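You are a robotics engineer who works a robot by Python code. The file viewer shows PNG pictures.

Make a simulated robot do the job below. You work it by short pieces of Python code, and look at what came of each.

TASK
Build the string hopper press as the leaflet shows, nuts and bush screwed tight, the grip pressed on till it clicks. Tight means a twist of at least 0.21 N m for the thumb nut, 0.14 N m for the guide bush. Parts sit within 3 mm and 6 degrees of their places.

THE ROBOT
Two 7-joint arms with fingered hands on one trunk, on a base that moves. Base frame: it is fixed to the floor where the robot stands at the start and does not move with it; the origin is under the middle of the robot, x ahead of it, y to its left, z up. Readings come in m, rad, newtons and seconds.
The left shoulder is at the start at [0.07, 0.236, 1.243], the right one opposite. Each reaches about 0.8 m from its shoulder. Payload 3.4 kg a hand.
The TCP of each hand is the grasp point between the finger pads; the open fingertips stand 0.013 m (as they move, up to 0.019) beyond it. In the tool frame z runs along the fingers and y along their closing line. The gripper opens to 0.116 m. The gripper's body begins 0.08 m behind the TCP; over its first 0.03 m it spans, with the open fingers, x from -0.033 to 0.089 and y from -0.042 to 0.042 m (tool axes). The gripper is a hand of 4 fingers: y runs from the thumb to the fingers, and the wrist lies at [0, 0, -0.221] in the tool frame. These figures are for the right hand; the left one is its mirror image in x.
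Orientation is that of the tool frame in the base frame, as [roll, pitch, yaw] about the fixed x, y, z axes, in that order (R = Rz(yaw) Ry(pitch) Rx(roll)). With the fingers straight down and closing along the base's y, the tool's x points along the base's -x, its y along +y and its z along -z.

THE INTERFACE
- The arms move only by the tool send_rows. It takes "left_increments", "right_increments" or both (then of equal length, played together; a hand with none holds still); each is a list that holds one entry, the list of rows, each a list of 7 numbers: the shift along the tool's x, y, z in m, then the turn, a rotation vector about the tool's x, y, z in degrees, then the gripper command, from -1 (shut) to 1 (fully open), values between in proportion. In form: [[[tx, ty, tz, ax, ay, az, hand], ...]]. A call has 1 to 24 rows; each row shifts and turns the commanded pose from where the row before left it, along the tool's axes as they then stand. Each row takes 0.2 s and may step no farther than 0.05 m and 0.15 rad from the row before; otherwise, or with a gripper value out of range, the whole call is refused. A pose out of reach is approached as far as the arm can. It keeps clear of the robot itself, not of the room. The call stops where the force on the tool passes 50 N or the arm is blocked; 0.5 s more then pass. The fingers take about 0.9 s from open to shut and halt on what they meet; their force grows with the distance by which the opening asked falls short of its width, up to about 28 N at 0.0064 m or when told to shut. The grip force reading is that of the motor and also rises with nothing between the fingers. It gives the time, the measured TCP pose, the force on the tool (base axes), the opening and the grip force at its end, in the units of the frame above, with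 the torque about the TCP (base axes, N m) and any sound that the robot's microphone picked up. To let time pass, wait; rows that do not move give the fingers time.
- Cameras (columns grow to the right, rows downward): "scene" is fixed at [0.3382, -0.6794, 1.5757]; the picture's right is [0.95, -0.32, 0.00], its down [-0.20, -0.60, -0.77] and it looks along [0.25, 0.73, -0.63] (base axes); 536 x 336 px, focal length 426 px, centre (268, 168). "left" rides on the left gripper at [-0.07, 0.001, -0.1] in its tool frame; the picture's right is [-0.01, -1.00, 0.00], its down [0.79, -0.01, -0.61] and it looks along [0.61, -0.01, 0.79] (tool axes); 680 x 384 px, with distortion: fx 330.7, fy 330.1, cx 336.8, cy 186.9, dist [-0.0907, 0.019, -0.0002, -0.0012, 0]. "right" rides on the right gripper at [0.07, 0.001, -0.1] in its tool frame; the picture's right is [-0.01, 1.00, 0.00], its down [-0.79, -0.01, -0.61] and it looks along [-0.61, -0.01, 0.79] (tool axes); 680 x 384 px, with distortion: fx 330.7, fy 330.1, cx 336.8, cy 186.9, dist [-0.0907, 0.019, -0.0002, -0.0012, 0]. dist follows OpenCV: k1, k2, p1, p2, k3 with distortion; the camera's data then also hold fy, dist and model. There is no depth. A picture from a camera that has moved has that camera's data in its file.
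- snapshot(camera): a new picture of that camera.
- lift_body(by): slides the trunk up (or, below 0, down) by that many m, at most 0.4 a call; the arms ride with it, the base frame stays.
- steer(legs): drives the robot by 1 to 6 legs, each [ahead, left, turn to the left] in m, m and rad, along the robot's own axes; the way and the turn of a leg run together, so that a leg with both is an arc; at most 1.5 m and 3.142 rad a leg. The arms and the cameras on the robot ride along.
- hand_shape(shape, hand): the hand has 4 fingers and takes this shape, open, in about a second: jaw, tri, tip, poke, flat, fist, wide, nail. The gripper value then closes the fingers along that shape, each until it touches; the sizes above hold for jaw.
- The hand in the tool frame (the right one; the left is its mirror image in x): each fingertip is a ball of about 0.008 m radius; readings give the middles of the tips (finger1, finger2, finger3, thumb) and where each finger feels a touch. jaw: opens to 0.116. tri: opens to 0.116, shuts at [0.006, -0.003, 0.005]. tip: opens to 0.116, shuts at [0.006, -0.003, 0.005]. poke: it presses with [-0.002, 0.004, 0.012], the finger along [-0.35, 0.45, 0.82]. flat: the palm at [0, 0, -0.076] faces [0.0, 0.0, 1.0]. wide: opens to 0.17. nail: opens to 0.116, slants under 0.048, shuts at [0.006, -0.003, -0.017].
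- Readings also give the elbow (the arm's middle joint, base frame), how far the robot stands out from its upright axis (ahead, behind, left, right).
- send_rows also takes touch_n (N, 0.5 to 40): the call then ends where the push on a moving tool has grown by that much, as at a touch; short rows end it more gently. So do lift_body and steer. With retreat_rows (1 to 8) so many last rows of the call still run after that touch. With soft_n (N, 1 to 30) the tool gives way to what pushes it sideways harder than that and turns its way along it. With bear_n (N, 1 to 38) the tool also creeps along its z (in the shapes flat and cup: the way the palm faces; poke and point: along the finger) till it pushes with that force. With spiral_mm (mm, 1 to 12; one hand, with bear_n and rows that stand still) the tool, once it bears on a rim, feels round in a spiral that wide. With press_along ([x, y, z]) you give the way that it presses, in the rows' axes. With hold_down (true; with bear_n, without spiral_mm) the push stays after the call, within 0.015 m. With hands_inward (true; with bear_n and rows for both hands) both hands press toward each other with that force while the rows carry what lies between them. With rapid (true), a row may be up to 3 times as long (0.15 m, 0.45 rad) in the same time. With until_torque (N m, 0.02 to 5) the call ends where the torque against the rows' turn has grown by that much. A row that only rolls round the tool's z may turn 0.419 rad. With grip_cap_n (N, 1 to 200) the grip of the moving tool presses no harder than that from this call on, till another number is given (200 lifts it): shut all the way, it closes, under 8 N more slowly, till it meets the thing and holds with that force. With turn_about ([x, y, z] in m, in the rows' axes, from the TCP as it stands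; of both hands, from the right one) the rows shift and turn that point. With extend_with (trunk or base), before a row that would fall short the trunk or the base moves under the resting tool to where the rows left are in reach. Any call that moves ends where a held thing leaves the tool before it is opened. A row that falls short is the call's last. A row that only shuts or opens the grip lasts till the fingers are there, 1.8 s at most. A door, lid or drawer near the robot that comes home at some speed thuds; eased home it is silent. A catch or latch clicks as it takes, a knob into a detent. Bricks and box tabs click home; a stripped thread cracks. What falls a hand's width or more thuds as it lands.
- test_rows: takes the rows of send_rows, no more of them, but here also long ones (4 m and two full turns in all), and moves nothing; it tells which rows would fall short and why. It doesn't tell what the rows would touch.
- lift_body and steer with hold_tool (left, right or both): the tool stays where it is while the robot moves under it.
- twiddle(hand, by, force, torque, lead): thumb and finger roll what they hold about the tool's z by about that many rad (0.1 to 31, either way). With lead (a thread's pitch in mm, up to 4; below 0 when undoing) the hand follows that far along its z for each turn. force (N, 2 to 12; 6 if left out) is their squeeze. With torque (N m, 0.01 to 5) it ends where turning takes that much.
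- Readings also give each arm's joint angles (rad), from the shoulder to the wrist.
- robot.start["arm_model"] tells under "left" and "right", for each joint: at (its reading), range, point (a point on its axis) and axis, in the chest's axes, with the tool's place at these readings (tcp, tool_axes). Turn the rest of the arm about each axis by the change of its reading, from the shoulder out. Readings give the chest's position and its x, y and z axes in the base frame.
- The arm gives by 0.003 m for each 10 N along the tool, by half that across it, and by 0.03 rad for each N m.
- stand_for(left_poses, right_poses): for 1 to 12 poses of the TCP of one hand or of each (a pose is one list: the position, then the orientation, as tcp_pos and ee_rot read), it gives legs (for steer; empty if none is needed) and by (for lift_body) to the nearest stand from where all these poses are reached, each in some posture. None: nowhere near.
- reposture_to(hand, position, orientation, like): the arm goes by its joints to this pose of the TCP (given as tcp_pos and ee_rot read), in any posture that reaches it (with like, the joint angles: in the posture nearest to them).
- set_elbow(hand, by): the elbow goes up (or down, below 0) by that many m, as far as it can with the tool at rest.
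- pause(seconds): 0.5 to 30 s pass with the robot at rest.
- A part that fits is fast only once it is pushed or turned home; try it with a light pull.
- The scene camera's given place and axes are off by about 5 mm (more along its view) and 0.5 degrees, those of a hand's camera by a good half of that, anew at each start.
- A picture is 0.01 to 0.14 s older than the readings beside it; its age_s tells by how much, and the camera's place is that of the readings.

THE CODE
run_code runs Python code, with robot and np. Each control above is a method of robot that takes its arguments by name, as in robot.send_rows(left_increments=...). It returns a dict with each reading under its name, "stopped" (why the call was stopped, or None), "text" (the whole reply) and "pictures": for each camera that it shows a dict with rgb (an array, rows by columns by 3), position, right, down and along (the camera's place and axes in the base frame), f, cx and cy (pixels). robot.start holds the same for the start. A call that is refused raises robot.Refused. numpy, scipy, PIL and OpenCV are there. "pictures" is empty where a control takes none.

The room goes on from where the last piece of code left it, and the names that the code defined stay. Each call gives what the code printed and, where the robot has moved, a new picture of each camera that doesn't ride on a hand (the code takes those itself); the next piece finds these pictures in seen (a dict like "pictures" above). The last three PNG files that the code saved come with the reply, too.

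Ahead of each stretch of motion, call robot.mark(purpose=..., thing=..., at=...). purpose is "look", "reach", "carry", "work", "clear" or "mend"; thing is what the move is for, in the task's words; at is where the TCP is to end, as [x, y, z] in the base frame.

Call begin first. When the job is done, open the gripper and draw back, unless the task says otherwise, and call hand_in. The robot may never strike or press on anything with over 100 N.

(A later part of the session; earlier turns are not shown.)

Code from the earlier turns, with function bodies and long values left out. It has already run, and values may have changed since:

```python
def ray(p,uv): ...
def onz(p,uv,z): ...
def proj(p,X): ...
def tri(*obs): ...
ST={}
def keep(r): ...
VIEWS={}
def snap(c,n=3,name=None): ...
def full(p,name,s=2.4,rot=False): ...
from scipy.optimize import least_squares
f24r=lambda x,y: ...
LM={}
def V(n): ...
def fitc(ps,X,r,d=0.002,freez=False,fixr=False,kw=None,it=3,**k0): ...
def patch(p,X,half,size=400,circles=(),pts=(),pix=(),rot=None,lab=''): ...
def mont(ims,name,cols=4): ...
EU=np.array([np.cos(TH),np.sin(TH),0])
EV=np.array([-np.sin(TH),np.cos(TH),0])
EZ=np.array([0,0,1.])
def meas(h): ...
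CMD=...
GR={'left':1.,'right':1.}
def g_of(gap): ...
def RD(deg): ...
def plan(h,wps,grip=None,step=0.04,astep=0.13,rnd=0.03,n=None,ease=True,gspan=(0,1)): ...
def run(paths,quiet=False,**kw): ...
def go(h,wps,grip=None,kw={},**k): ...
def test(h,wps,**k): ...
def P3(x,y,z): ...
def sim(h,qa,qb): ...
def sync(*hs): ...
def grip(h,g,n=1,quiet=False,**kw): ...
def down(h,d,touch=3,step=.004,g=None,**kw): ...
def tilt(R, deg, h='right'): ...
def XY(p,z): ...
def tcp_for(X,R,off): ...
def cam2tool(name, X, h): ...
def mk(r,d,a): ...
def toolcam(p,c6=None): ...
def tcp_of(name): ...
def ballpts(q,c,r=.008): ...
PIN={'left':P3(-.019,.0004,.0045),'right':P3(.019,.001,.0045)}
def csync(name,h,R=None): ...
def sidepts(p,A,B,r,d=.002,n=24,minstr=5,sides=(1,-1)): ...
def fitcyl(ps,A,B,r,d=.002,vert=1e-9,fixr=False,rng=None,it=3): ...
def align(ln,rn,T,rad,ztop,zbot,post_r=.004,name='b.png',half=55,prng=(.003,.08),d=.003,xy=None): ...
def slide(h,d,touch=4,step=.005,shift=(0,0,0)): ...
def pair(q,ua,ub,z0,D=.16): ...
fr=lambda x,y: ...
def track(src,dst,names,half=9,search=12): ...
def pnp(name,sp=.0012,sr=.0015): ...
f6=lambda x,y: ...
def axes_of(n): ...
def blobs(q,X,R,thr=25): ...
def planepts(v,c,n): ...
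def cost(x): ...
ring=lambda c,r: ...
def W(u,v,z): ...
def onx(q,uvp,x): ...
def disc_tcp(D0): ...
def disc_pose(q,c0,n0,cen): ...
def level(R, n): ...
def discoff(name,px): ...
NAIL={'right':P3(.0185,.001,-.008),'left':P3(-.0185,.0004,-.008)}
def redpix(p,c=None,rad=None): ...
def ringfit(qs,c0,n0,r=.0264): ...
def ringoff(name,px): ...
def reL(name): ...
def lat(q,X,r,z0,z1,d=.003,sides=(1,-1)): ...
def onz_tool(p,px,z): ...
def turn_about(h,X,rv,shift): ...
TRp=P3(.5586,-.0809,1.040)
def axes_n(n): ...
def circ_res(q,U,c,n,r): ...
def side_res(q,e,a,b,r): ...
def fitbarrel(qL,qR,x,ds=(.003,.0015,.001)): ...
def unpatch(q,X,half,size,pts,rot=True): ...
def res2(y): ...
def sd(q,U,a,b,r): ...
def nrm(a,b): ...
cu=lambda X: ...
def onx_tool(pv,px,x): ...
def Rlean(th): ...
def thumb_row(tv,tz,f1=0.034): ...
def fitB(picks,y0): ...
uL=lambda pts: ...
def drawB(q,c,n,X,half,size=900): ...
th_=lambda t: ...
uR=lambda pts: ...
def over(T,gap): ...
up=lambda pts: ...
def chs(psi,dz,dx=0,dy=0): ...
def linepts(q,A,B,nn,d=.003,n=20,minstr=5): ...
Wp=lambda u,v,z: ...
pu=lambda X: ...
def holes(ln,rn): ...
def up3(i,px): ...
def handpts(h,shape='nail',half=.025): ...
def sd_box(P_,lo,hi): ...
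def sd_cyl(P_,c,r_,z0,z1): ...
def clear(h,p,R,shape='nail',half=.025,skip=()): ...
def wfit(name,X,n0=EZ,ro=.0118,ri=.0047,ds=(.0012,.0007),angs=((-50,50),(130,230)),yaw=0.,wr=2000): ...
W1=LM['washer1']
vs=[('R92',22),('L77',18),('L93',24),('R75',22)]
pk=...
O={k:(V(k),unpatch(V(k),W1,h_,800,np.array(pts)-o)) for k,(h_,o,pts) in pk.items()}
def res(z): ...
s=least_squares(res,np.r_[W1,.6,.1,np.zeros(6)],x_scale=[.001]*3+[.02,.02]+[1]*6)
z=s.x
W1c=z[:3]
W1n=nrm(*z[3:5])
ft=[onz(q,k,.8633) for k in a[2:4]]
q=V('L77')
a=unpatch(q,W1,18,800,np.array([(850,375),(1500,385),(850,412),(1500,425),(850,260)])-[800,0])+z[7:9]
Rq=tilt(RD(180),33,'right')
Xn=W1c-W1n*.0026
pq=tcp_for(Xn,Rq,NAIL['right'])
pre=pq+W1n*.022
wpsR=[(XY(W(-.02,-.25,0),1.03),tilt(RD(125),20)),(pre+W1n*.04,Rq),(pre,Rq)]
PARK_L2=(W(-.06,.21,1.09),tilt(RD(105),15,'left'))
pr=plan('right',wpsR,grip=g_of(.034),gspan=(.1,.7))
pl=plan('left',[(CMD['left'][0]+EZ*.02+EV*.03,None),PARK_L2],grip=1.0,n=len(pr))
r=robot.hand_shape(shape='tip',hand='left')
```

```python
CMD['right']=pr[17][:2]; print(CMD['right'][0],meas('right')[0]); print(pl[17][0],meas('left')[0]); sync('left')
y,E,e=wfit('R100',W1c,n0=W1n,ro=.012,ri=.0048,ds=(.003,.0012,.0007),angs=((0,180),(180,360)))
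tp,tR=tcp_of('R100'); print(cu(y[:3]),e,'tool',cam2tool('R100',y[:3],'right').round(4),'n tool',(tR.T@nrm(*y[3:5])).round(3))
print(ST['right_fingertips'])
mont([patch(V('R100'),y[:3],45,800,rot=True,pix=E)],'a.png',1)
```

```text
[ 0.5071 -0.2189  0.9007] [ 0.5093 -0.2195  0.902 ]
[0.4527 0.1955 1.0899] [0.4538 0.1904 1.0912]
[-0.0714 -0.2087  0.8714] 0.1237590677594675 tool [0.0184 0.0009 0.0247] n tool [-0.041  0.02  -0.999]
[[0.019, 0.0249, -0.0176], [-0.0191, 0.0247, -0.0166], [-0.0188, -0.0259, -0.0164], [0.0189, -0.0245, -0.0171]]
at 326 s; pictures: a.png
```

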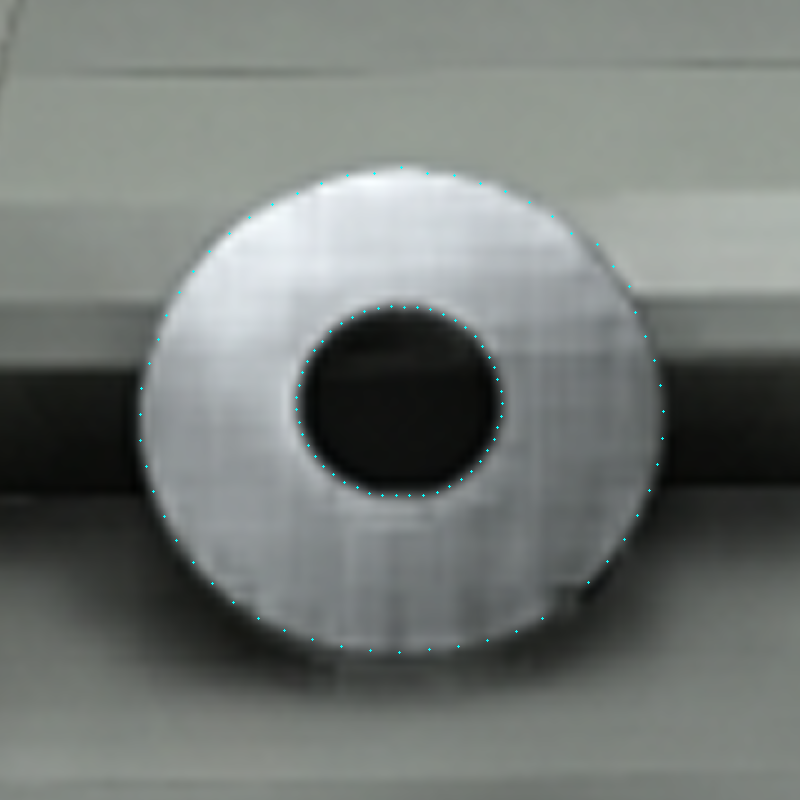

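```python
p=meas('right')[0]+Rq@P3(-.0003,.0003,.030)
robot.mark(purpose='reach',thing='washer',at=[float(v) for v in p+Rq[:,2]*.005])
r=go('right',[(p,Rq)],step=.01,kw=dict(touch_n=4))
r=grip('right',GR['right'],n=6,bear_n=2.5); CMD['right']=(CMD['right'][0],Rq)
snap('right',name='R101')
y,E,e=wfit('R101',W1c,n0=W1n,ro=.012,ri=.0048,ds=(.003,.0012,.0007),angs=((0,180),(180,360)))
tp,tR=tcp_of('R101'); print(cu(y[:3]),e,'tool',cam2tool('R101',y[:3],'right').round(4),'n tool',(tR.T@nrm(*y[3:5])).round(3))
mont([patch(V('R101'),y[:3],110,900,rot=True,pix=E)],'a.png',1)
```

```text
t 327.5 stop: None | right pos [0.4943, -0.2255, 0.8785] rot [3.138, 0.58, 0.166] F [-0.3, 0.7, -0.6] M [0.0, -0.02, -0.01] gap 0.0343 gf 0.1 q [1.642, 0.424, -1.916, 1.478, -1.143, 1.74, -0.967]
   > right joints allow a turn about the tool's z of: [4.189, -2.094]
   err mm,mrad [ 1.3 -2.9  1.5] [-3.6  3.5 -1.3]
t 329.0 stop: None | right pos [0.491, -0.2259, 0.8735] rot [3.138, 0.58, 0.166] F [-0.3, -1.0, 0.3] M [0.0, 0.02, 0.01] gap 0.0343 gf 0.0 q [1.637, 0.431, -1.922, 1.491, -1.15, 1.73, -0.963]
   > right joints allow a turn about the tool's z of: [4.189, -2.094]
   err mm,mrad [-2.  -3.3 -3.5] [-3.6  3.5 -1.3]
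   tips [[0.019, 0.0249, -0.0176], [-0.0191, 0.0247, -0.0166], [-0.0188, -0.0259, -0.0164], [0.0189, -0.0245, -0.0171]]
[-0.0712 -0.2086  0.8708] 0.13848958561098199 tool [ 0.0188 -0.0009 -0.0099] n tool [-0.012  0.021 -1.   ]
at 329 s; pictures: scene, a.png
```

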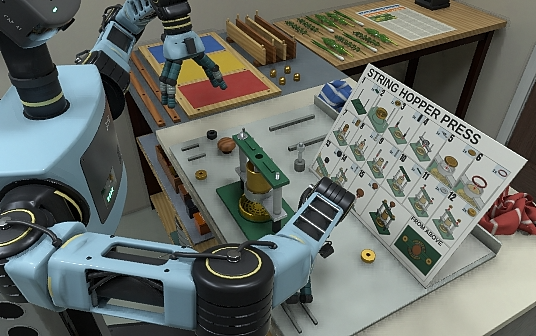

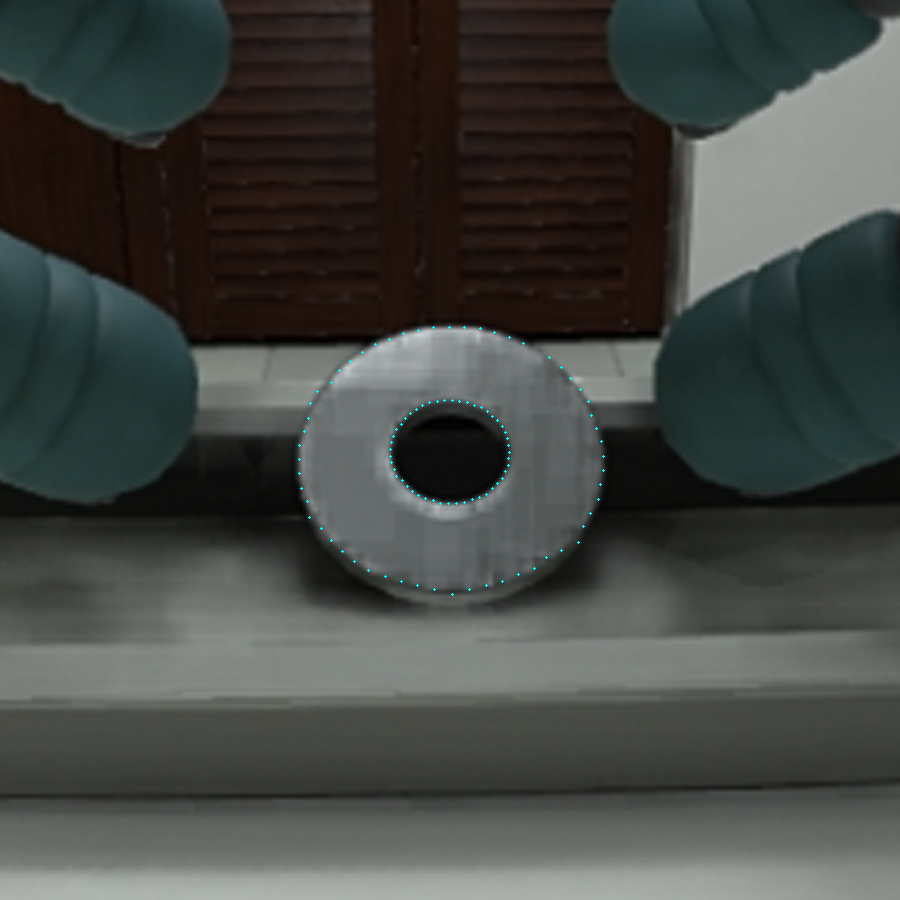

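```python
p=CMD['right'][0]+Rq@P3(0,-.0012,0)
r=run({'right':[(p,Rq,GR['right'])]*4},bear_n=3); CMD['right']=(CMD['right'][0],Rq)
r=grip('right',-1,n=5,grip_cap_n=5,bear_n=3); CMD['right']=(CMD['right'][0],Rq)
snap('right',name='R102')
p=CMD['right'][0]
robot.mark(purpose='carry',thing='washer',at=[float(v) for v in XY(TRp,1.04)])
r=run({'right':[(p-Rq[:,2]*d,Rq,-1) for d in (.002,.006,.014,.022,.028)]}); print(r['right_fingertips'])
snap('right',name='R103')
mont([patch(V(k),(335,150),70,700,rot=True) for k in ('R102','R103')],'a.png',2)
```

```text
t 329.9 stop: None | right pos [0.4905, -0.2238, 0.8729] rot [3.14, 0.577, 0.165] F [1.7, 0.0, 2.5] M [0.04, -0.05, -0.02] gap 0.0333 gf 0.0 q [1.634, 0.431, -1.922, 1.496, -1.152, 1.724, -0.958]
   > right_touch: [[0.0162, 0.023, -0.008], -, -, [0.0151, -0.0227, -0.0085]]
   > right joints allow a turn about the tool's z of: [4.189, -2.094]
   err mm,mrad [-0.3  0.9 -0.6] [-1.5  0.8 -3.4]
t 331.6 stop: None | right pos [0.4899, -0.2236, 0.8713] rot [3.135, 0.576, 0.166] F [1.6, -0.4, 3.2] M [-0.01, -0.09, 0.03] gap 0.0076 gf 4.9 q [1.634, 0.431, -1.922, 1.496, -1.155, 1.724, -0.958]
   > right_touch: [[0.0183, 0.0117, -0.0093], -, -, [0.0195, -0.0106, -0.0095]]
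   > right joints allow a turn about the tool's z of: [4.189, -2.094]
   err mm,mrad [-0.6  0.2 -1.6] [-5.5 -0.9  0.3]
   tips [[0.019, 0.0141, -0.0173], [-0.0192, 0.0068, -0.0176], [-0.0192, -0.0076, -0.0171], [0.0187, -0.0143, -0.0182]]
t 333.2 stop: None | right pos [0.504, -0.2222, 0.8943] rot [3.139, 0.581, 0.164] F [0.1, 0.1, -0.4] M [0.01, 0.02, 0.0] gap 0.0076 gf 5.2 q [1.66, 0.4, -1.894, 1.433, -1.127, 1.78, -0.977]
   > right_touch: [[0.0177, 0.013, -0.01], -, -, [0.0188, -0.0115, -0.0089]]
   > right joints allow a turn about the tool's z of: [4.189, -2.094]
   err mm,mrad [-0.9 -1.2 -0.5] [-3.   4.6 -3.9]
[[0.019, 0.0141, -0.0173], [-0.0188, 0.0064, -0.0171], [-0.0196, -0.0063, -0.0175], [0.0187, -0.0143, -0.0182]]
at 333 s; pictures: scene, a.png
```

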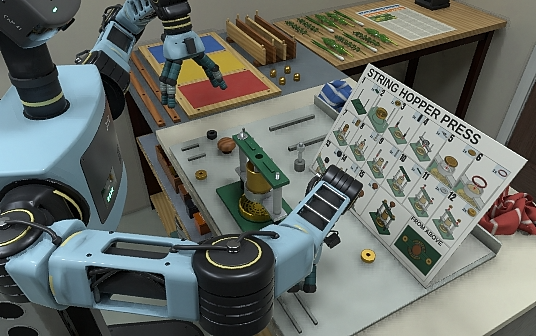

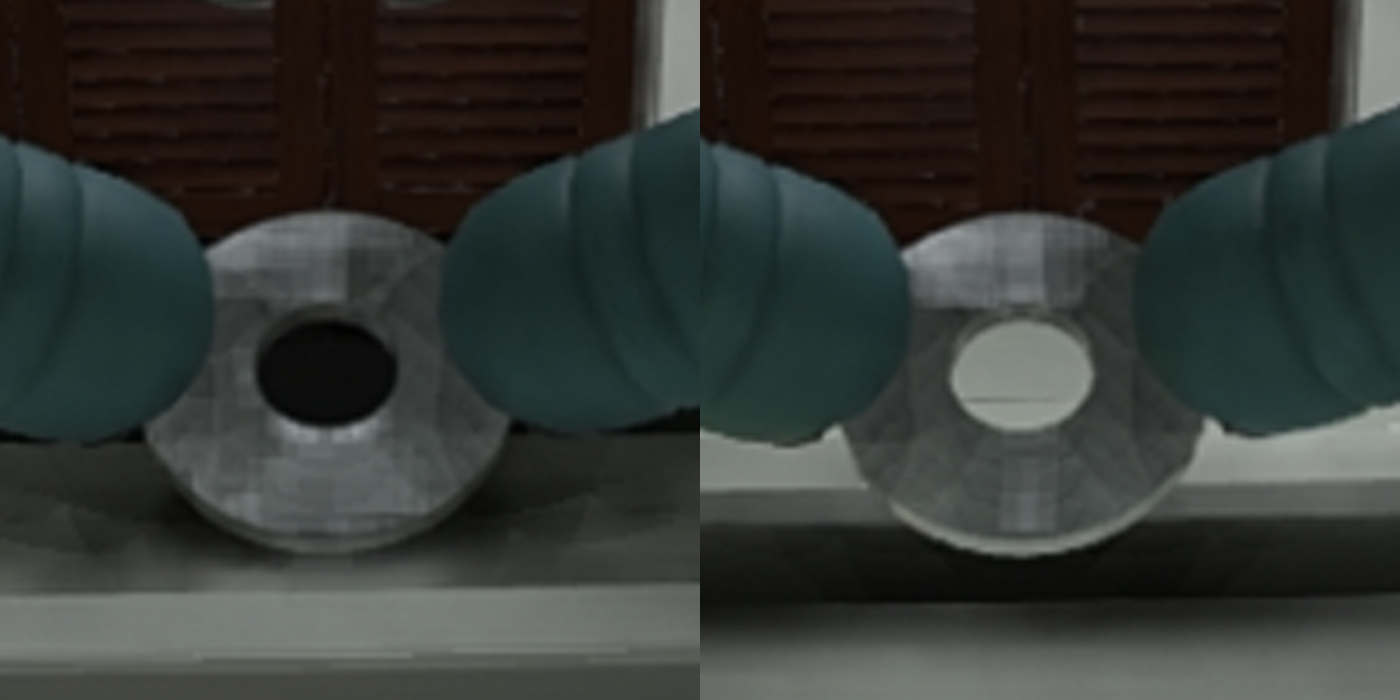

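```python
Rq2=RD(180); WT=P3(.0185,.0006,-.0103)
pe=tcp_for(TRp+EZ*.0075,Rq2,WT); p=CMD['right'][0]
wps=[(XY(p,1.03)+EU*.02,tilt(RD(180),10)),(pe+EZ*.03-EV*.03,Rq2),(pe+EZ*.015,Rq2),(pe,Rq2)]
test('right',wps)
robot.mark(purpose='carry',thing='washer',at=[float(v) for v in pe])
r=go('right',wps,rnd=.025,step=.035)
snap('left',name='L104'); snap('right',name='R104')
tp,tR=tcp_of('R104')
y,E,e=wfit('R104',tp+tR@WT,ro=.012,ri=.0048); print(y.round(4),e,'tool',cam2tool('R104',y[:3],'right').round(4),'tilt uv',np.degrees(y[3:5]@np.c_[EU[:2],EV[:2]]).round(1),'washer',(pu(y[:3])*1000).round(1))
mont([patch(V('R104'),TRp,55,800,rot=True),patch(V('L104'),TRp,28,800,rot=True)],'a.png',2)
```

```text
every row is in reach
right fingertips at the last pose, as now bent (base frame): [[0.56, -0.095, 1.054], [0.521, -0.093, 1.055], [0.519, -0.081, 1.055], [0.556, -0.067, 1.055]]
t 336.0 stop: None | right pos [0.54, -0.084, 1.0365] rot [3.139, 0.003, 0.167] F [0.0, -0.6, 0.9] M [-0.03, -0.03, -0.01] gap 0.0074 gf 4.6 q [1.979, 0.274, -1.658, 1.663, -1.18, 1.566, -0.599]
   > right_touch: [[0.0186, 0.0127, -0.0092], -, -, [0.019, -0.0111, -0.009]]
   > right joints allow a turn about the tool's z of: [4.363, -2.443]
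   err mm,mrad [-0.3 -0.6 -0.7] [-3.1  2.5 -2.3]
[ 0.5582 -0.0822  1.0471  0.0047 -0.0252  0.012   0.0047] 0.10618956692698665 tool [ 0.0184  0.0021 -0.011 ] tilt uv [ 0.  -1.5] washer [  -0.9  -81.2 1047.1]
at 336 s; pictures: scene, a.png
```

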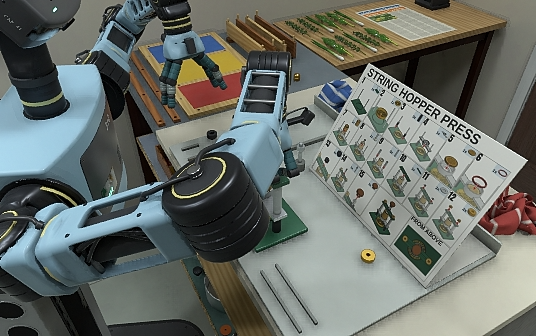

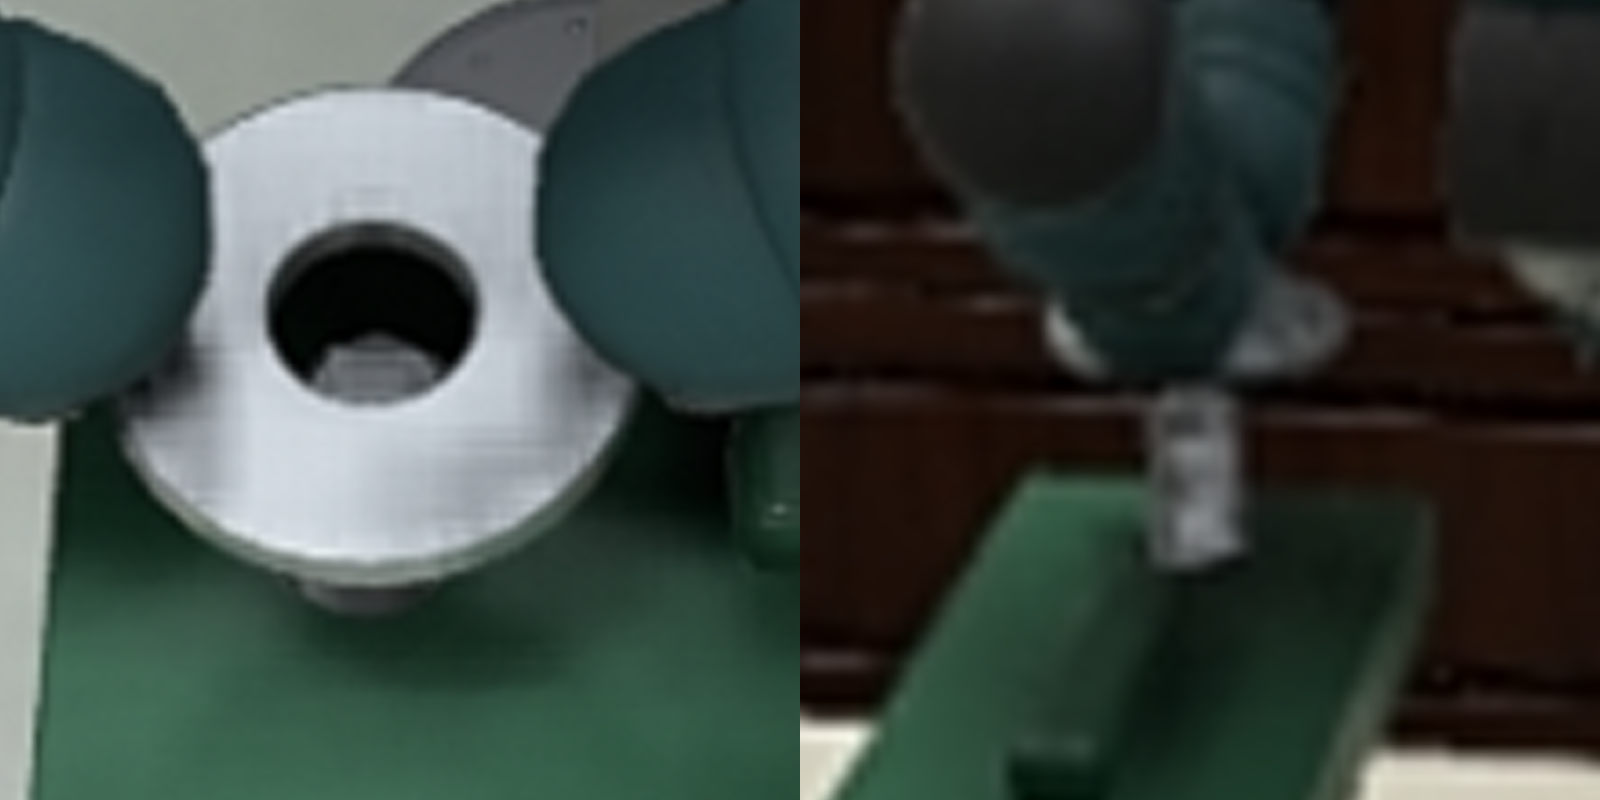

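```python
p=CMD['right'][0]
rows=[(p-EZ*d,Rq2,-1) for d in (.001,.003,.005,.007,.009,.011,.013)]
r=run({'right':rows},touch_n=2.5); CMD['right']=(CMD['right'][0],Rq2)
snap('left',name='L105'); snap('right',name='R105')
mont([patch(V('R105'),TRp,55,800,rot=True),patch(V('L105'),TRp,28,800,rot=True)],'a.png',2)
```

```text
t 337.9 stop: None | right pos [0.5412, -0.0837, 1.0232] rot [3.139, 0.003, 0.167] F [0.9, 0.3, 0.0] M [-0.02, 0.04, 0.01] gap 0.0074 gf 4.3 q [1.96, 0.276, -1.672, 1.681, -1.201, 1.543, -0.592]
   > right_touch: [[0.0183, 0.0129, -0.0079], -, -, [0.0196, -0.0104, -0.0087]]
   > right joints allow a turn about the tool's z of: [4.363, -2.443]
   err mm,mrad [ 0.9 -0.3 -1. ] [-3.1  2.5 -2.3]
at 338 s; pictures: scene, a.png
```

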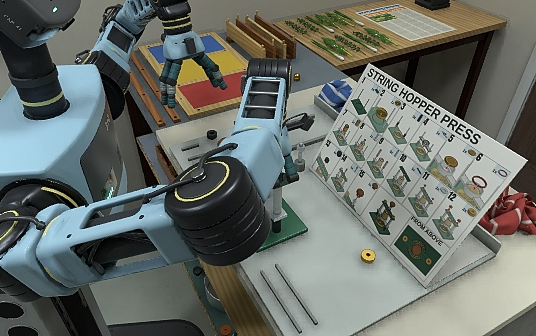

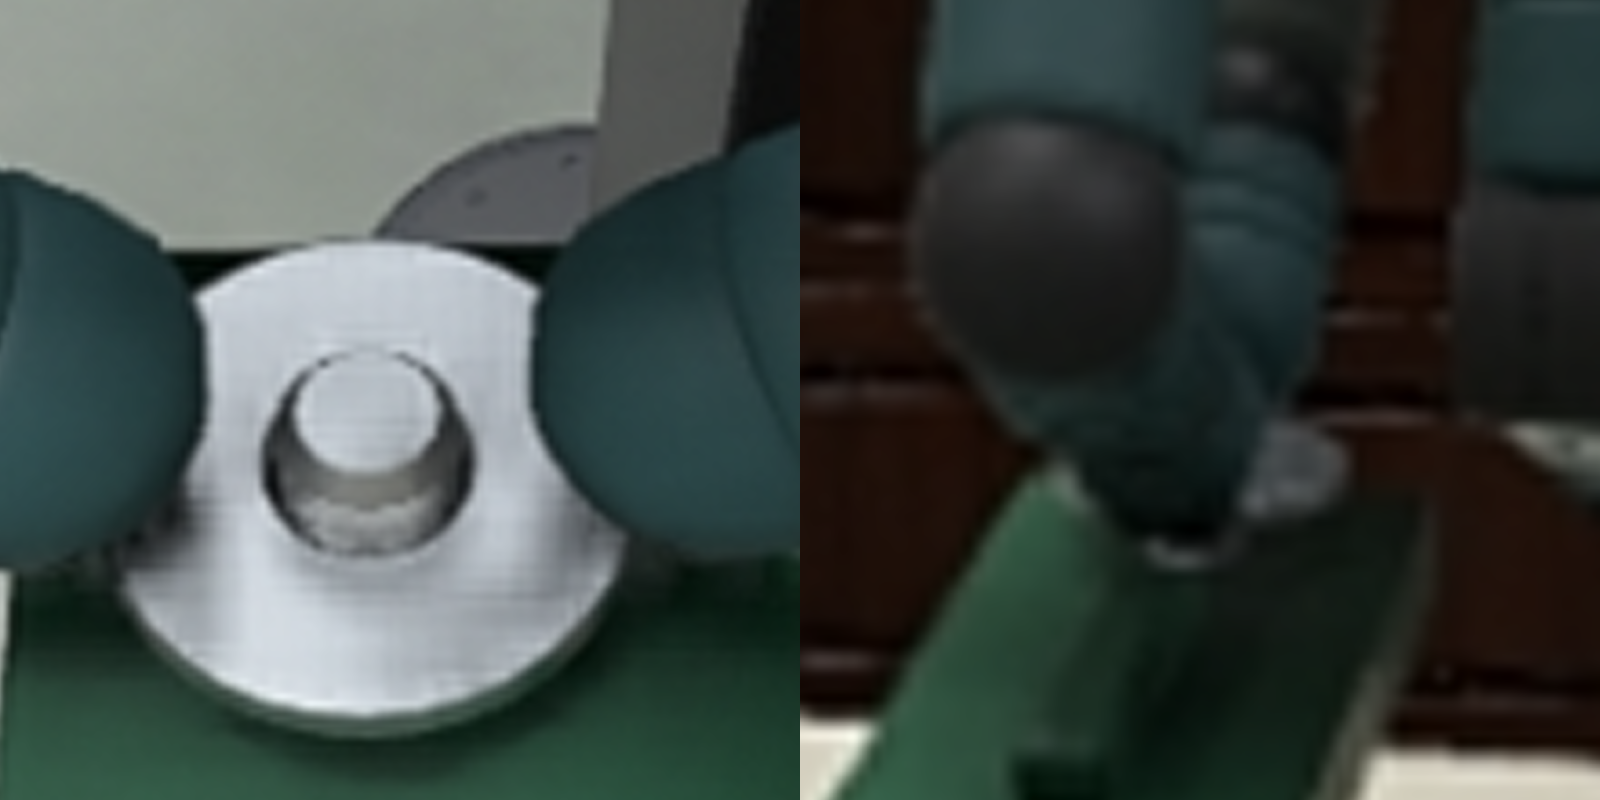

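```python
p=CMD['right'][0]
robot.mark(purpose='clear',thing='washer',at=[float(v) for v in XY(p,1.06)])
r=run({'right':[(p-EZ*.0012,Rq2,g_of(.026)),(p-EZ*.001,Rq2,g_of(.026)),(p+EZ*.005,Rq2,g_of(.026)),(p+EZ*.02,Rq2,g_of(.03)),(p+EZ*.035,Rq2,g_of(.04))]},quiet=True)
snap('left',name='L106'); snap('right',name='R106')
mont([patch(V('R106'),TRp-EZ*.01,45,800,rot=True),patch(V('L106'),TRp-EZ*.01,28,800,rot=True)],'a.png',2)
NR=LM['nutR'].copy(); pre=tcp_for(NR+EZ*.03,Rq2,PIN['right'])
print(clear('right',pre-EZ*.035,Rq2,'jaw',.03))
wps=[(XY(pre,1.03)-EU*.03+EV*.03,Rq2),(pre+EZ*.03,Rq2)]
test('right',wps+[(pre-EZ*.036,Rq2)])
robot.mark(purpose='reach',thing='thumb nut',at=[float(v) for v in pre])
r=go('right',wps,grip=1.0,gspan=(0,.6))
r=robot.hand_shape(shape='tip',hand='right'); keep(r); GR['right']=1.0
r=go('right',[(pre,Rq2)],grip=g_of(.046),step=.012); print(r['right_fingertips'])
snap('right',name='R107'); snap('left',name='L107')
mont([patch(V('R107'),NR,70,800,rot=True),patch(V('R92'),NR,25,800,rot=True)],'b.png',2)
```

```text
[(np.float64(30.6), 'leaflet', 2), (np.float64(75.0), 'plate', 0), (np.float64(104.3), 'frame', 0)]
every row is in reach
right fingertips at the last pose, as now bent (base frame): [[0.719, -0.232, 0.892], [0.681, -0.238, 0.892], [0.672, -0.187, 0.892], [0.71, -0.181, 0.892]]
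t 341.4 stop: None | right pos [0.6959, -0.2088, 0.9422] rot [3.139, 0.005, 0.167] F [-0.8, 0.4, 0.7] M [0.0, -0.02, -0.01] gap 0.1154 gf 0.1 q [1.709, 0.18, -1.778, 0.93, -1.356, 1.51, -1.239]
   > right joints allow a turn about the tool's z of: [4.363, -1.745]
   err mm,mrad [-0.4  0.4 -0.5] [-3.4  4.5 -2.3]
t 343.7 stop: None | right pos [0.6962, -0.2094, 0.9121] rot [3.139, 0.003, 0.167] F [0.0, 0.2, -0.4] M [0.04, -0.02, 0.0] gap 0.0476 gf 0.0 q [1.66, 0.182, -1.794, 0.939, -1.379, 1.457, -1.236]
   > right joints allow a turn about the tool's z of: [4.363, -1.745]
   err mm,mrad [-0.1 -0.2 -0.6] [-3.1  2.5 -2.3]
[[0.0194, 0.0331, 0.0053], [-0.0185, 0.0323, 0.0044], [-0.0195, -0.0331, 0.005], [0.0184, -0.0318, 0.0046]]
at 344 s; pictures: scene, a.png, b.png
```

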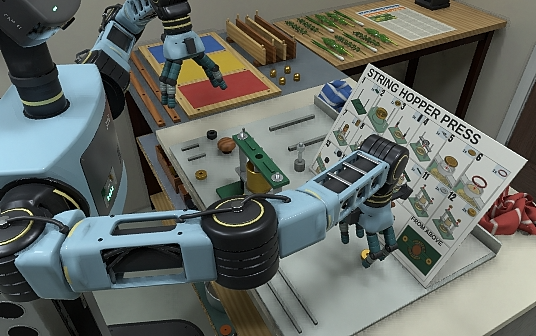

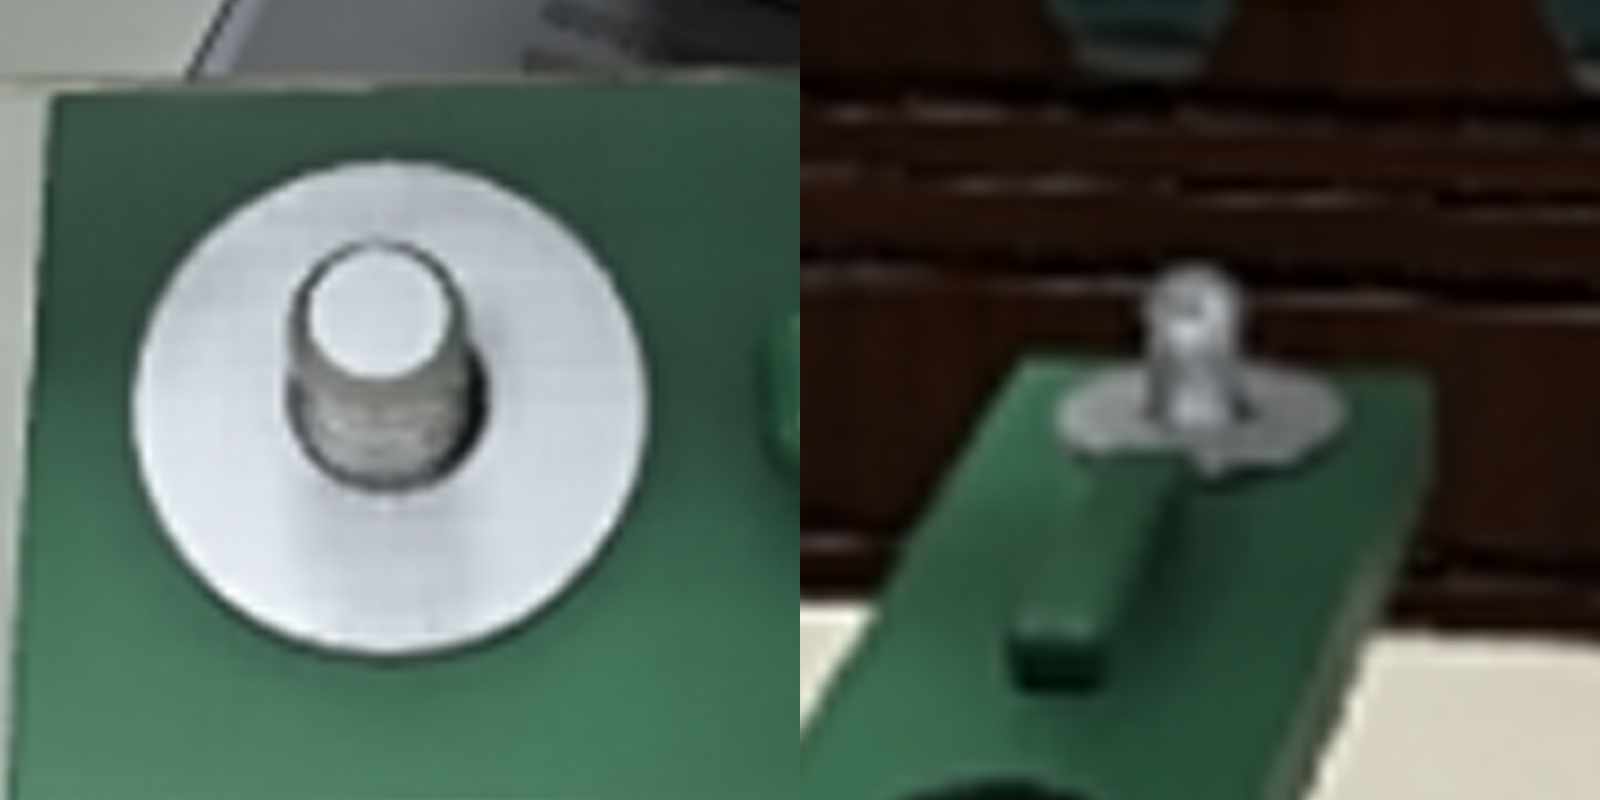

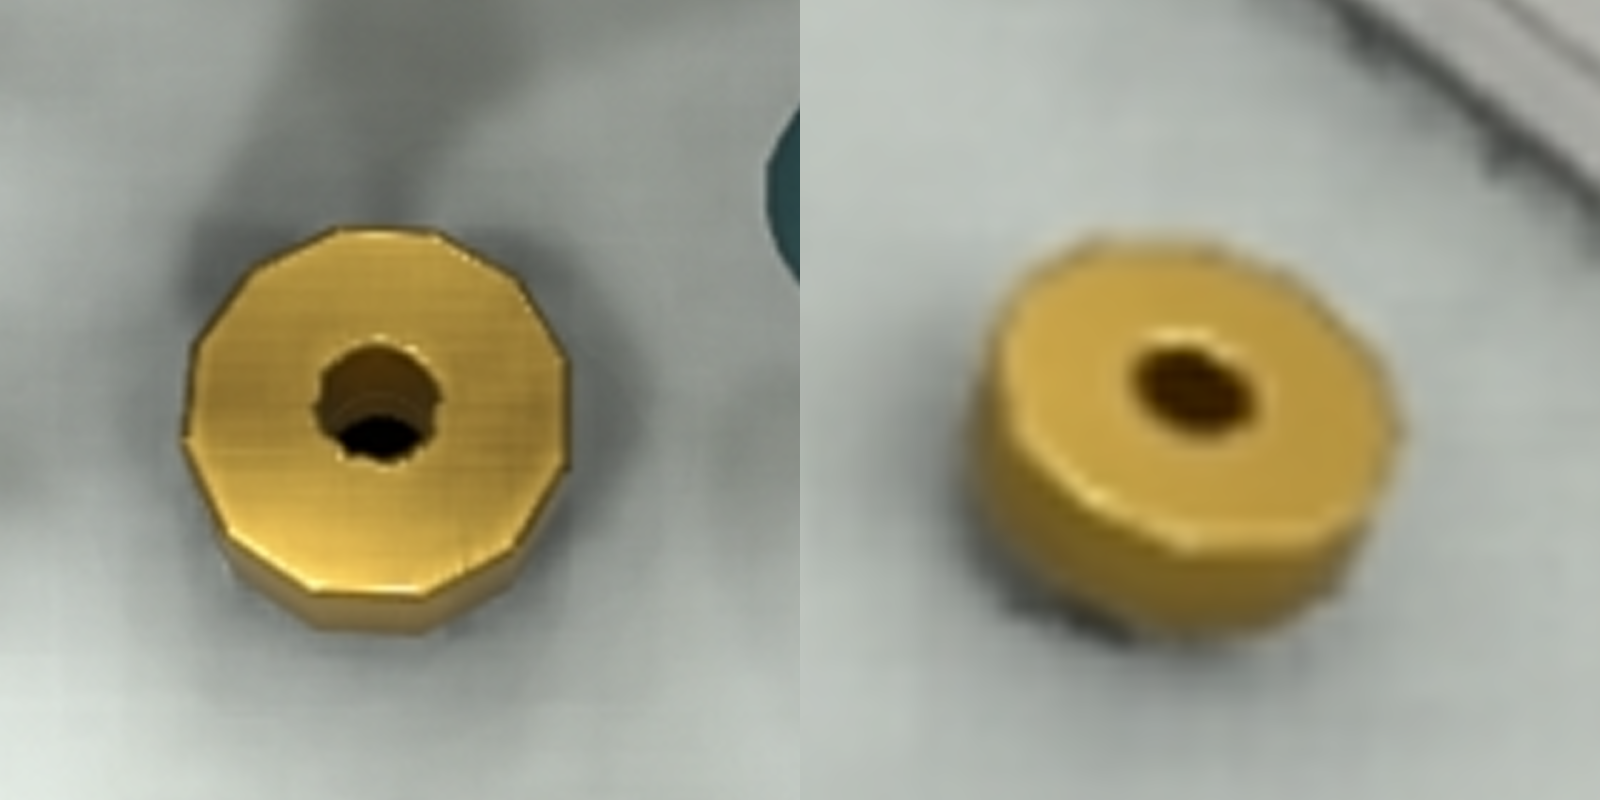

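```python
q=V('R107')
U=unpatch(q,NR,70,800,[(340,228),(440,232),(520,282),(570,362),(570,466),(517,550),(425,596),(312,594),(226,534),(184,440),(196,347),(252,272)])
Pv=np.array([onz(q,k,.8778) for k in U]); c=Pv.mean(0); print(c,np.linalg.norm(Pv-c,axis=1).round(4))
ang=np.degrees(np.arctan2((Pv-c)@EV,(Pv-c)@EU)); print((ang%30).round(1))
lo=unpatch(q,NR,70,800,[(422,633),(315,630)])
for k,Pt in zip(lo,(Pv[6],Pv[7])): o,d=ray(q,k); t=((Pt-o)@EU)/(d@EU); print('lower corner',o+d*t)
q2=V('R92'); X,e=tri((q,proj(q,c)[0]),(q2,unpatch(q2,NR,25,800,[(398,388)])[0])); print('tri',X,e)
a=unpatch(q2,NR,25,800,[(385,548),(392,640)]); Pt=onz(q2,a[0],X[2]); o,d=ray(q2,a[1]); hd=np.r_[d[:2],0]; t=((Pt-o)@hd)/(d@hd); print('head low edge',o+d*t)
print('tool',cam2tool('R107',c,'right'))
# rib height from the left view
q=V('L106'); a=unpatch(q,TRp-EZ*.01,28,800,np.array([(1060,690),(1060,635),(1200,415)])-[800,0])
Pt=onz(q,a[0],1.0268); o,d=ray(q,a[1]); t=((Pt-o)@EV)/(d@EV); print('rib',pu(Pt),pu(o+d*t))
```

```text
[ 0.7155 -0.2083  0.8778] [0.015  0.0151 0.0149 0.015  0.015  0.0149 0.0148 0.015  0.0149 0.0149 0.0148 0.0148]
[11.  10.2 10.9 11.5  9.8 10.8 11.7 10.3 10.7 10.  11.1 11.8]
lower corner [ 0.7293 -0.203   0.8679]
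lower corner [ 0.7304 -0.211   0.8682]
tri [ 0.7154 -0.2073  0.8791] [np.float64(1.1), np.float64(1.1)]
head low edge [ 0.7062 -0.22    0.8703]
tool [0.0195 0.0012 0.0348]
rib [ 0.001  -0.0267  1.0268] [ 0.0009 -0.0267  1.0312]
at 344 s; pictures: none, as the robot has not moved
```

```python
Rn=RD(176); NRc=c.copy()
p=CMD['right'][0]+Rq2@(P3(.0195,.0012,.0348)+P3(0,0,.0043))-Rn@PIN['right']
robot.mark(purpose='reach',thing='thumb nut',at=[float(v) for v in p])
r=go('right',[(p,Rn)],grip=g_of(.038),step=.012,kw=dict(touch_n=4,grip_cap_n=12))
snap('right',name='R108')
def nutpose(name,X0,rad=.0147,n0=EZ,d=.0025):
    q=V(name); x,E,e=fitc(q,X0,rad*.985,d=d,fixr=True,n=96); x,E,e=fitc(q,x[:3],rad*.985,d=.0012,fixr=True,freez=True,n=96); return x,E[0],e
x,E,e=nutpose('R108',NRc); print(x,e,'tool',cam2tool('R108',x[:3],'right'))
mont([patch(V('R108'),NRc,90,800,rot=True,pix=E)],'a.png',1)
```

```text
t 345.6 stop: None | right pos [0.6958, -0.2088, 0.8773] rot [3.141, 0.005, 0.098] F [-0.3, -1.0, 0.0] M [-0.02, -0.02, 0.0] gap 0.0386 gf 0.1 q [1.599, 0.166, -1.815, 0.909, -1.398, 1.401, -1.178]
   > right joints allow a turn about the tool's z of: [4.189, -1.745]
   err mm,mrad [-0.9 -0.6 -0.8] [-1.1  4.9 -1.5]
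[ 0.7152 -0.2067  0.8759  0.0145] 0.3059210222957154 tool [0.018  0.0014 0.0013]
at 346 s; pictures: scene, a.png
```

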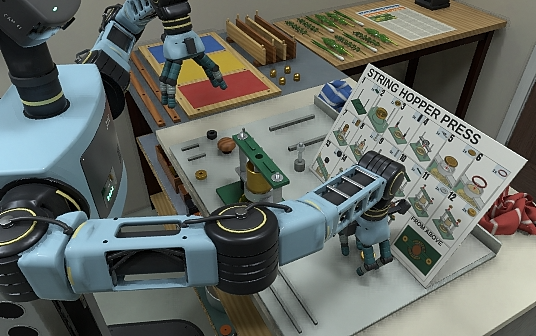

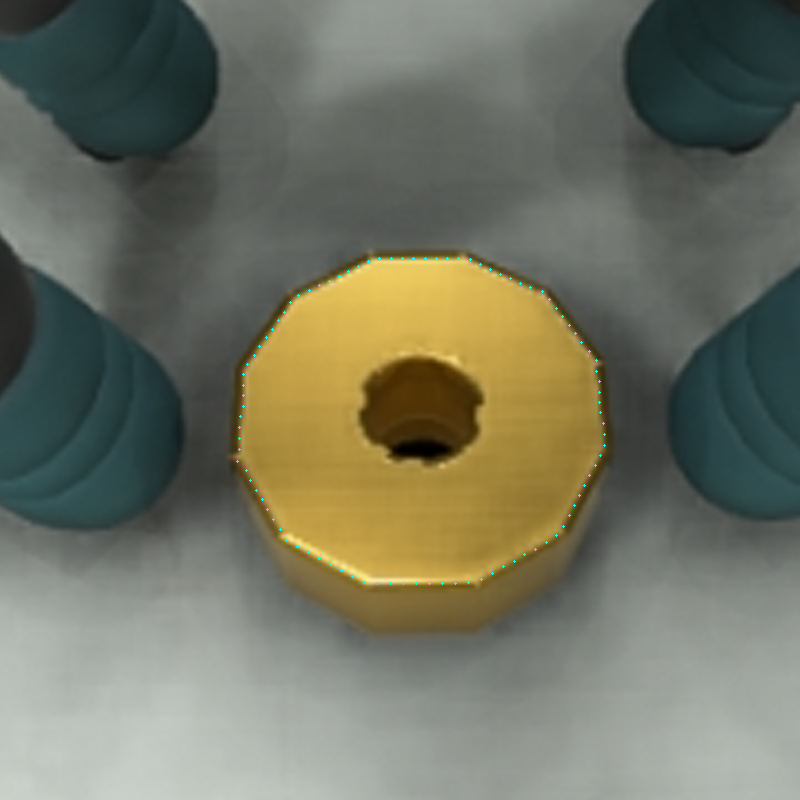

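```python
r=grip('right',-1,n=4,grip_cap_n=12)
p=CMD['right'][0]; NT=P3(.019,.001,-.0003)
pe=tcp_for(TRp+EZ*(.015+.004),Rn,NT)
robot.mark(purpose='carry',thing='thumb nut',at=[float(v) for v in pe])
r=go('right',[(p+EZ*.03,Rn),(XY(p,1.07)-EU*.05+EV*.05,Rn),(pe+EZ*.02,Rn),(pe,Rn)],rnd=.025,step=.035)
print(r['right_fingertips'])
snap('right',name='R109'); snap('left',name='L109')
mont([patch(V('R109'),TRp+EZ*.01,65,800,rot=True),patch(V('L109'),TRp+EZ*.005,28,800,rot=True)],'a.png',2)
```

```text
t 347.4 stop: None | right pos [0.6957, -0.2089, 0.8773] rot [3.141, 0.003, 0.098] F [0.2, -0.4, -0.2] M [0.02, 0.02, -0.02] gap 0.0204 gf 11.4 q [1.599, 0.166, -1.815, 0.911, -1.4, 1.401, -1.178]
   > right_touch: [[0.0185, 0.0152, 0.0042], -, -, [0.0183, -0.0148, 0.0041]]
   > right joints allow a turn about the tool's z of: [4.189, -1.745]
   err mm,mrad [-1.  -0.7 -0.8] [-0.9  2.9 -1.5]
   tips [[0.0196, 0.0229, 0.0051], [-0.018, 0.0091, 0.0039], [-0.019, -0.006, 0.0038], [0.0178, -0.0218, 0.0039]]
t 350.5 stop: None | right pos [0.5381, -0.0822, 1.0582] rot [3.139, 0.0, 0.101] F [-0.5, 0.0, -0.6] M [0.04, 0.02, -0.01] gap 0.019 gf 5.2 q [2.014, 0.267, -1.632, 1.639, -1.143, 1.6, -0.539]
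   > right_touch: [[0.0201, 0.0145, 0.0045], -, -, [0.0196, -0.0142, 0.0039]]
   > right joints allow a turn about the tool's z of: [4.189, -2.443]
   err mm,mrad [-1.5 -0.4 -0.5] [-2.6 -0.3  1.5]
[[0.0187, 0.0214, 0.0043], [-0.0179, 0.0062, 0.0033], [-0.0196, -0.0054, 0.0039], [0.0176, -0.0203, 0.0042]]
at 350 s; pictures: scene, a.png
```

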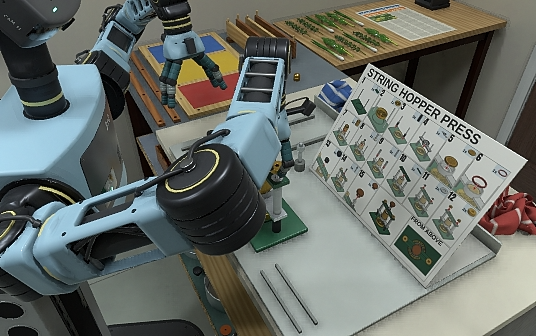

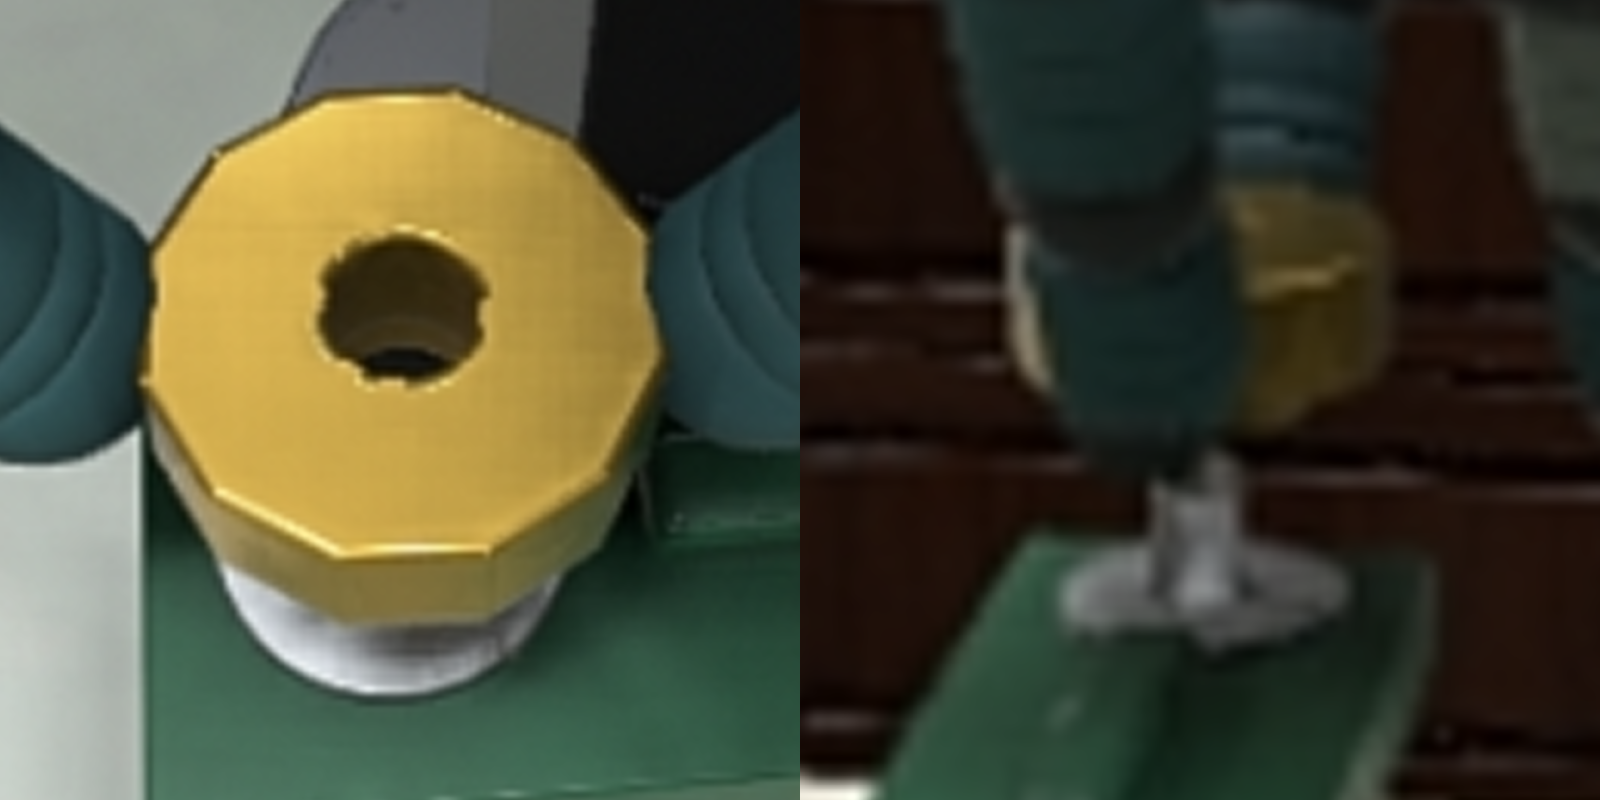

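```python
def polyfit(q,U,X0,rad=.0149):
    c=np.array([onz(q,k,X0[2]) for k in U]); a=np.arctan2(c[:,1]-c[:,1].mean(),c[:,0]-c[:,0].mean()); sg=np.sign(np.median(np.diff(np.unwrap(a))))
    def res(z):
        n=nrm(*z[3:5]); ex,ey=axes_n(n); t=z[5]+sg*np.arange(len(U))*np.pi/6
        return (proj(q,z[:3]+rad*(np.cos(t)[:,None]*ex+np.sin(t)[:,None]*ey))-U).ravel()
    s=least_squares(res,np.r_[c.mean(0),0,0,a[0]],x_scale=[.001]*3+[.02]*3); return s.x,np.abs(s.fun).max()
q=V('R109'); tp,tR=tcp_of('R109')
U=unpatch(q,TRp+EZ*.01,65,800,[(328,91),(458,88),(578,135),(650,232),(665,358),(612,478),(492,556),(335,561),(210,497),(142,380),(150,254),(216,152)])
z,e=polyfit(q,U,tp); print('nut top',(pu(z[:3])*1000).round(1),'tilt uv',np.degrees(z[3:5]@np.c_[EU[:2],EV[:2]]).round(1),e,'tool',cam2tool('R109',z[:3],'right').round(4))
xw,E,e=fitc(q,XY(TRp,1.0293),.012,d=.002,fixr=True,ang=(-50,70)); print('washer',(pu(xw[:3])*1000).round(1),e)
q6=V('R106'); xw6,E,e=fitc(q6,XY(TRp,1.0293),.012,d=.002,fixr=True); xp6,E,e=fitc(q6,TRp,.0031,d=.0012); print('R106 washer',(pu(xw6[:3])*1000).round(1),'post',(pu(xp6[:3])*1000).round(1),xp6[3])
```

```text
nut top [  -1.5  -79.6 1059.5] tilt uv [ 1.1 -1. ] 0.6842452272910009 tool [ 0.0198  0.001  -0.0012]
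washer [  -1.2  -80.6 1029.3] 0.07755464400324169
R106 washer [  -0.7  -80.4 1029.3] post [  -0.2  -80.9 1040. ] 0.0030056850767624455
at 350 s; pictures: none, as the robot has not moved
```

```python
p=CMD['right'][0]+EU*.0006-EV*.0016
robot.mark(purpose='carry',thing='thumb nut',at=[float(v) for v in p-EZ*.006])
rows=[(p-EZ*d,Rn,-1) for d in (0,.001,.0025,.004,.0055,.007,.0085,.010)]
r=run({'right':rows},touch_n=2.5,grip_cap_n=12); CMD['right']=(CMD['right'][0],Rn)
snap('right',name='R110'); snap('left',name='L110')
mont([patch(V('R110'),TRp+EZ*.01,65,800,rot=True),patch(V('L110'),TRp+EZ*.005,28,800,rot=True)],'a.png',2)
```

```text
t 352.5 stop: None | right pos [0.5394, -0.0837, 1.0486] rot [3.139, 0.0, 0.101] F [-1.2, -1.0, -0.6] M [0.0, -0.03, -0.01] gap 0.0187 gf 5.3 q [1.998, 0.271, -1.644, 1.648, -1.159, 1.585, -0.539]
   > right_touch: [[0.02, 0.0147, 0.0043], -, -, [0.0187, -0.015, 0.0048]]
   > right joints allow a turn about the tool's z of: [4.189, -2.443]
   err mm,mrad [-1.1 -0.4 -0.1] [-2.6 -0.3  1.5]
at 352 s; pictures: scene, a.png
```

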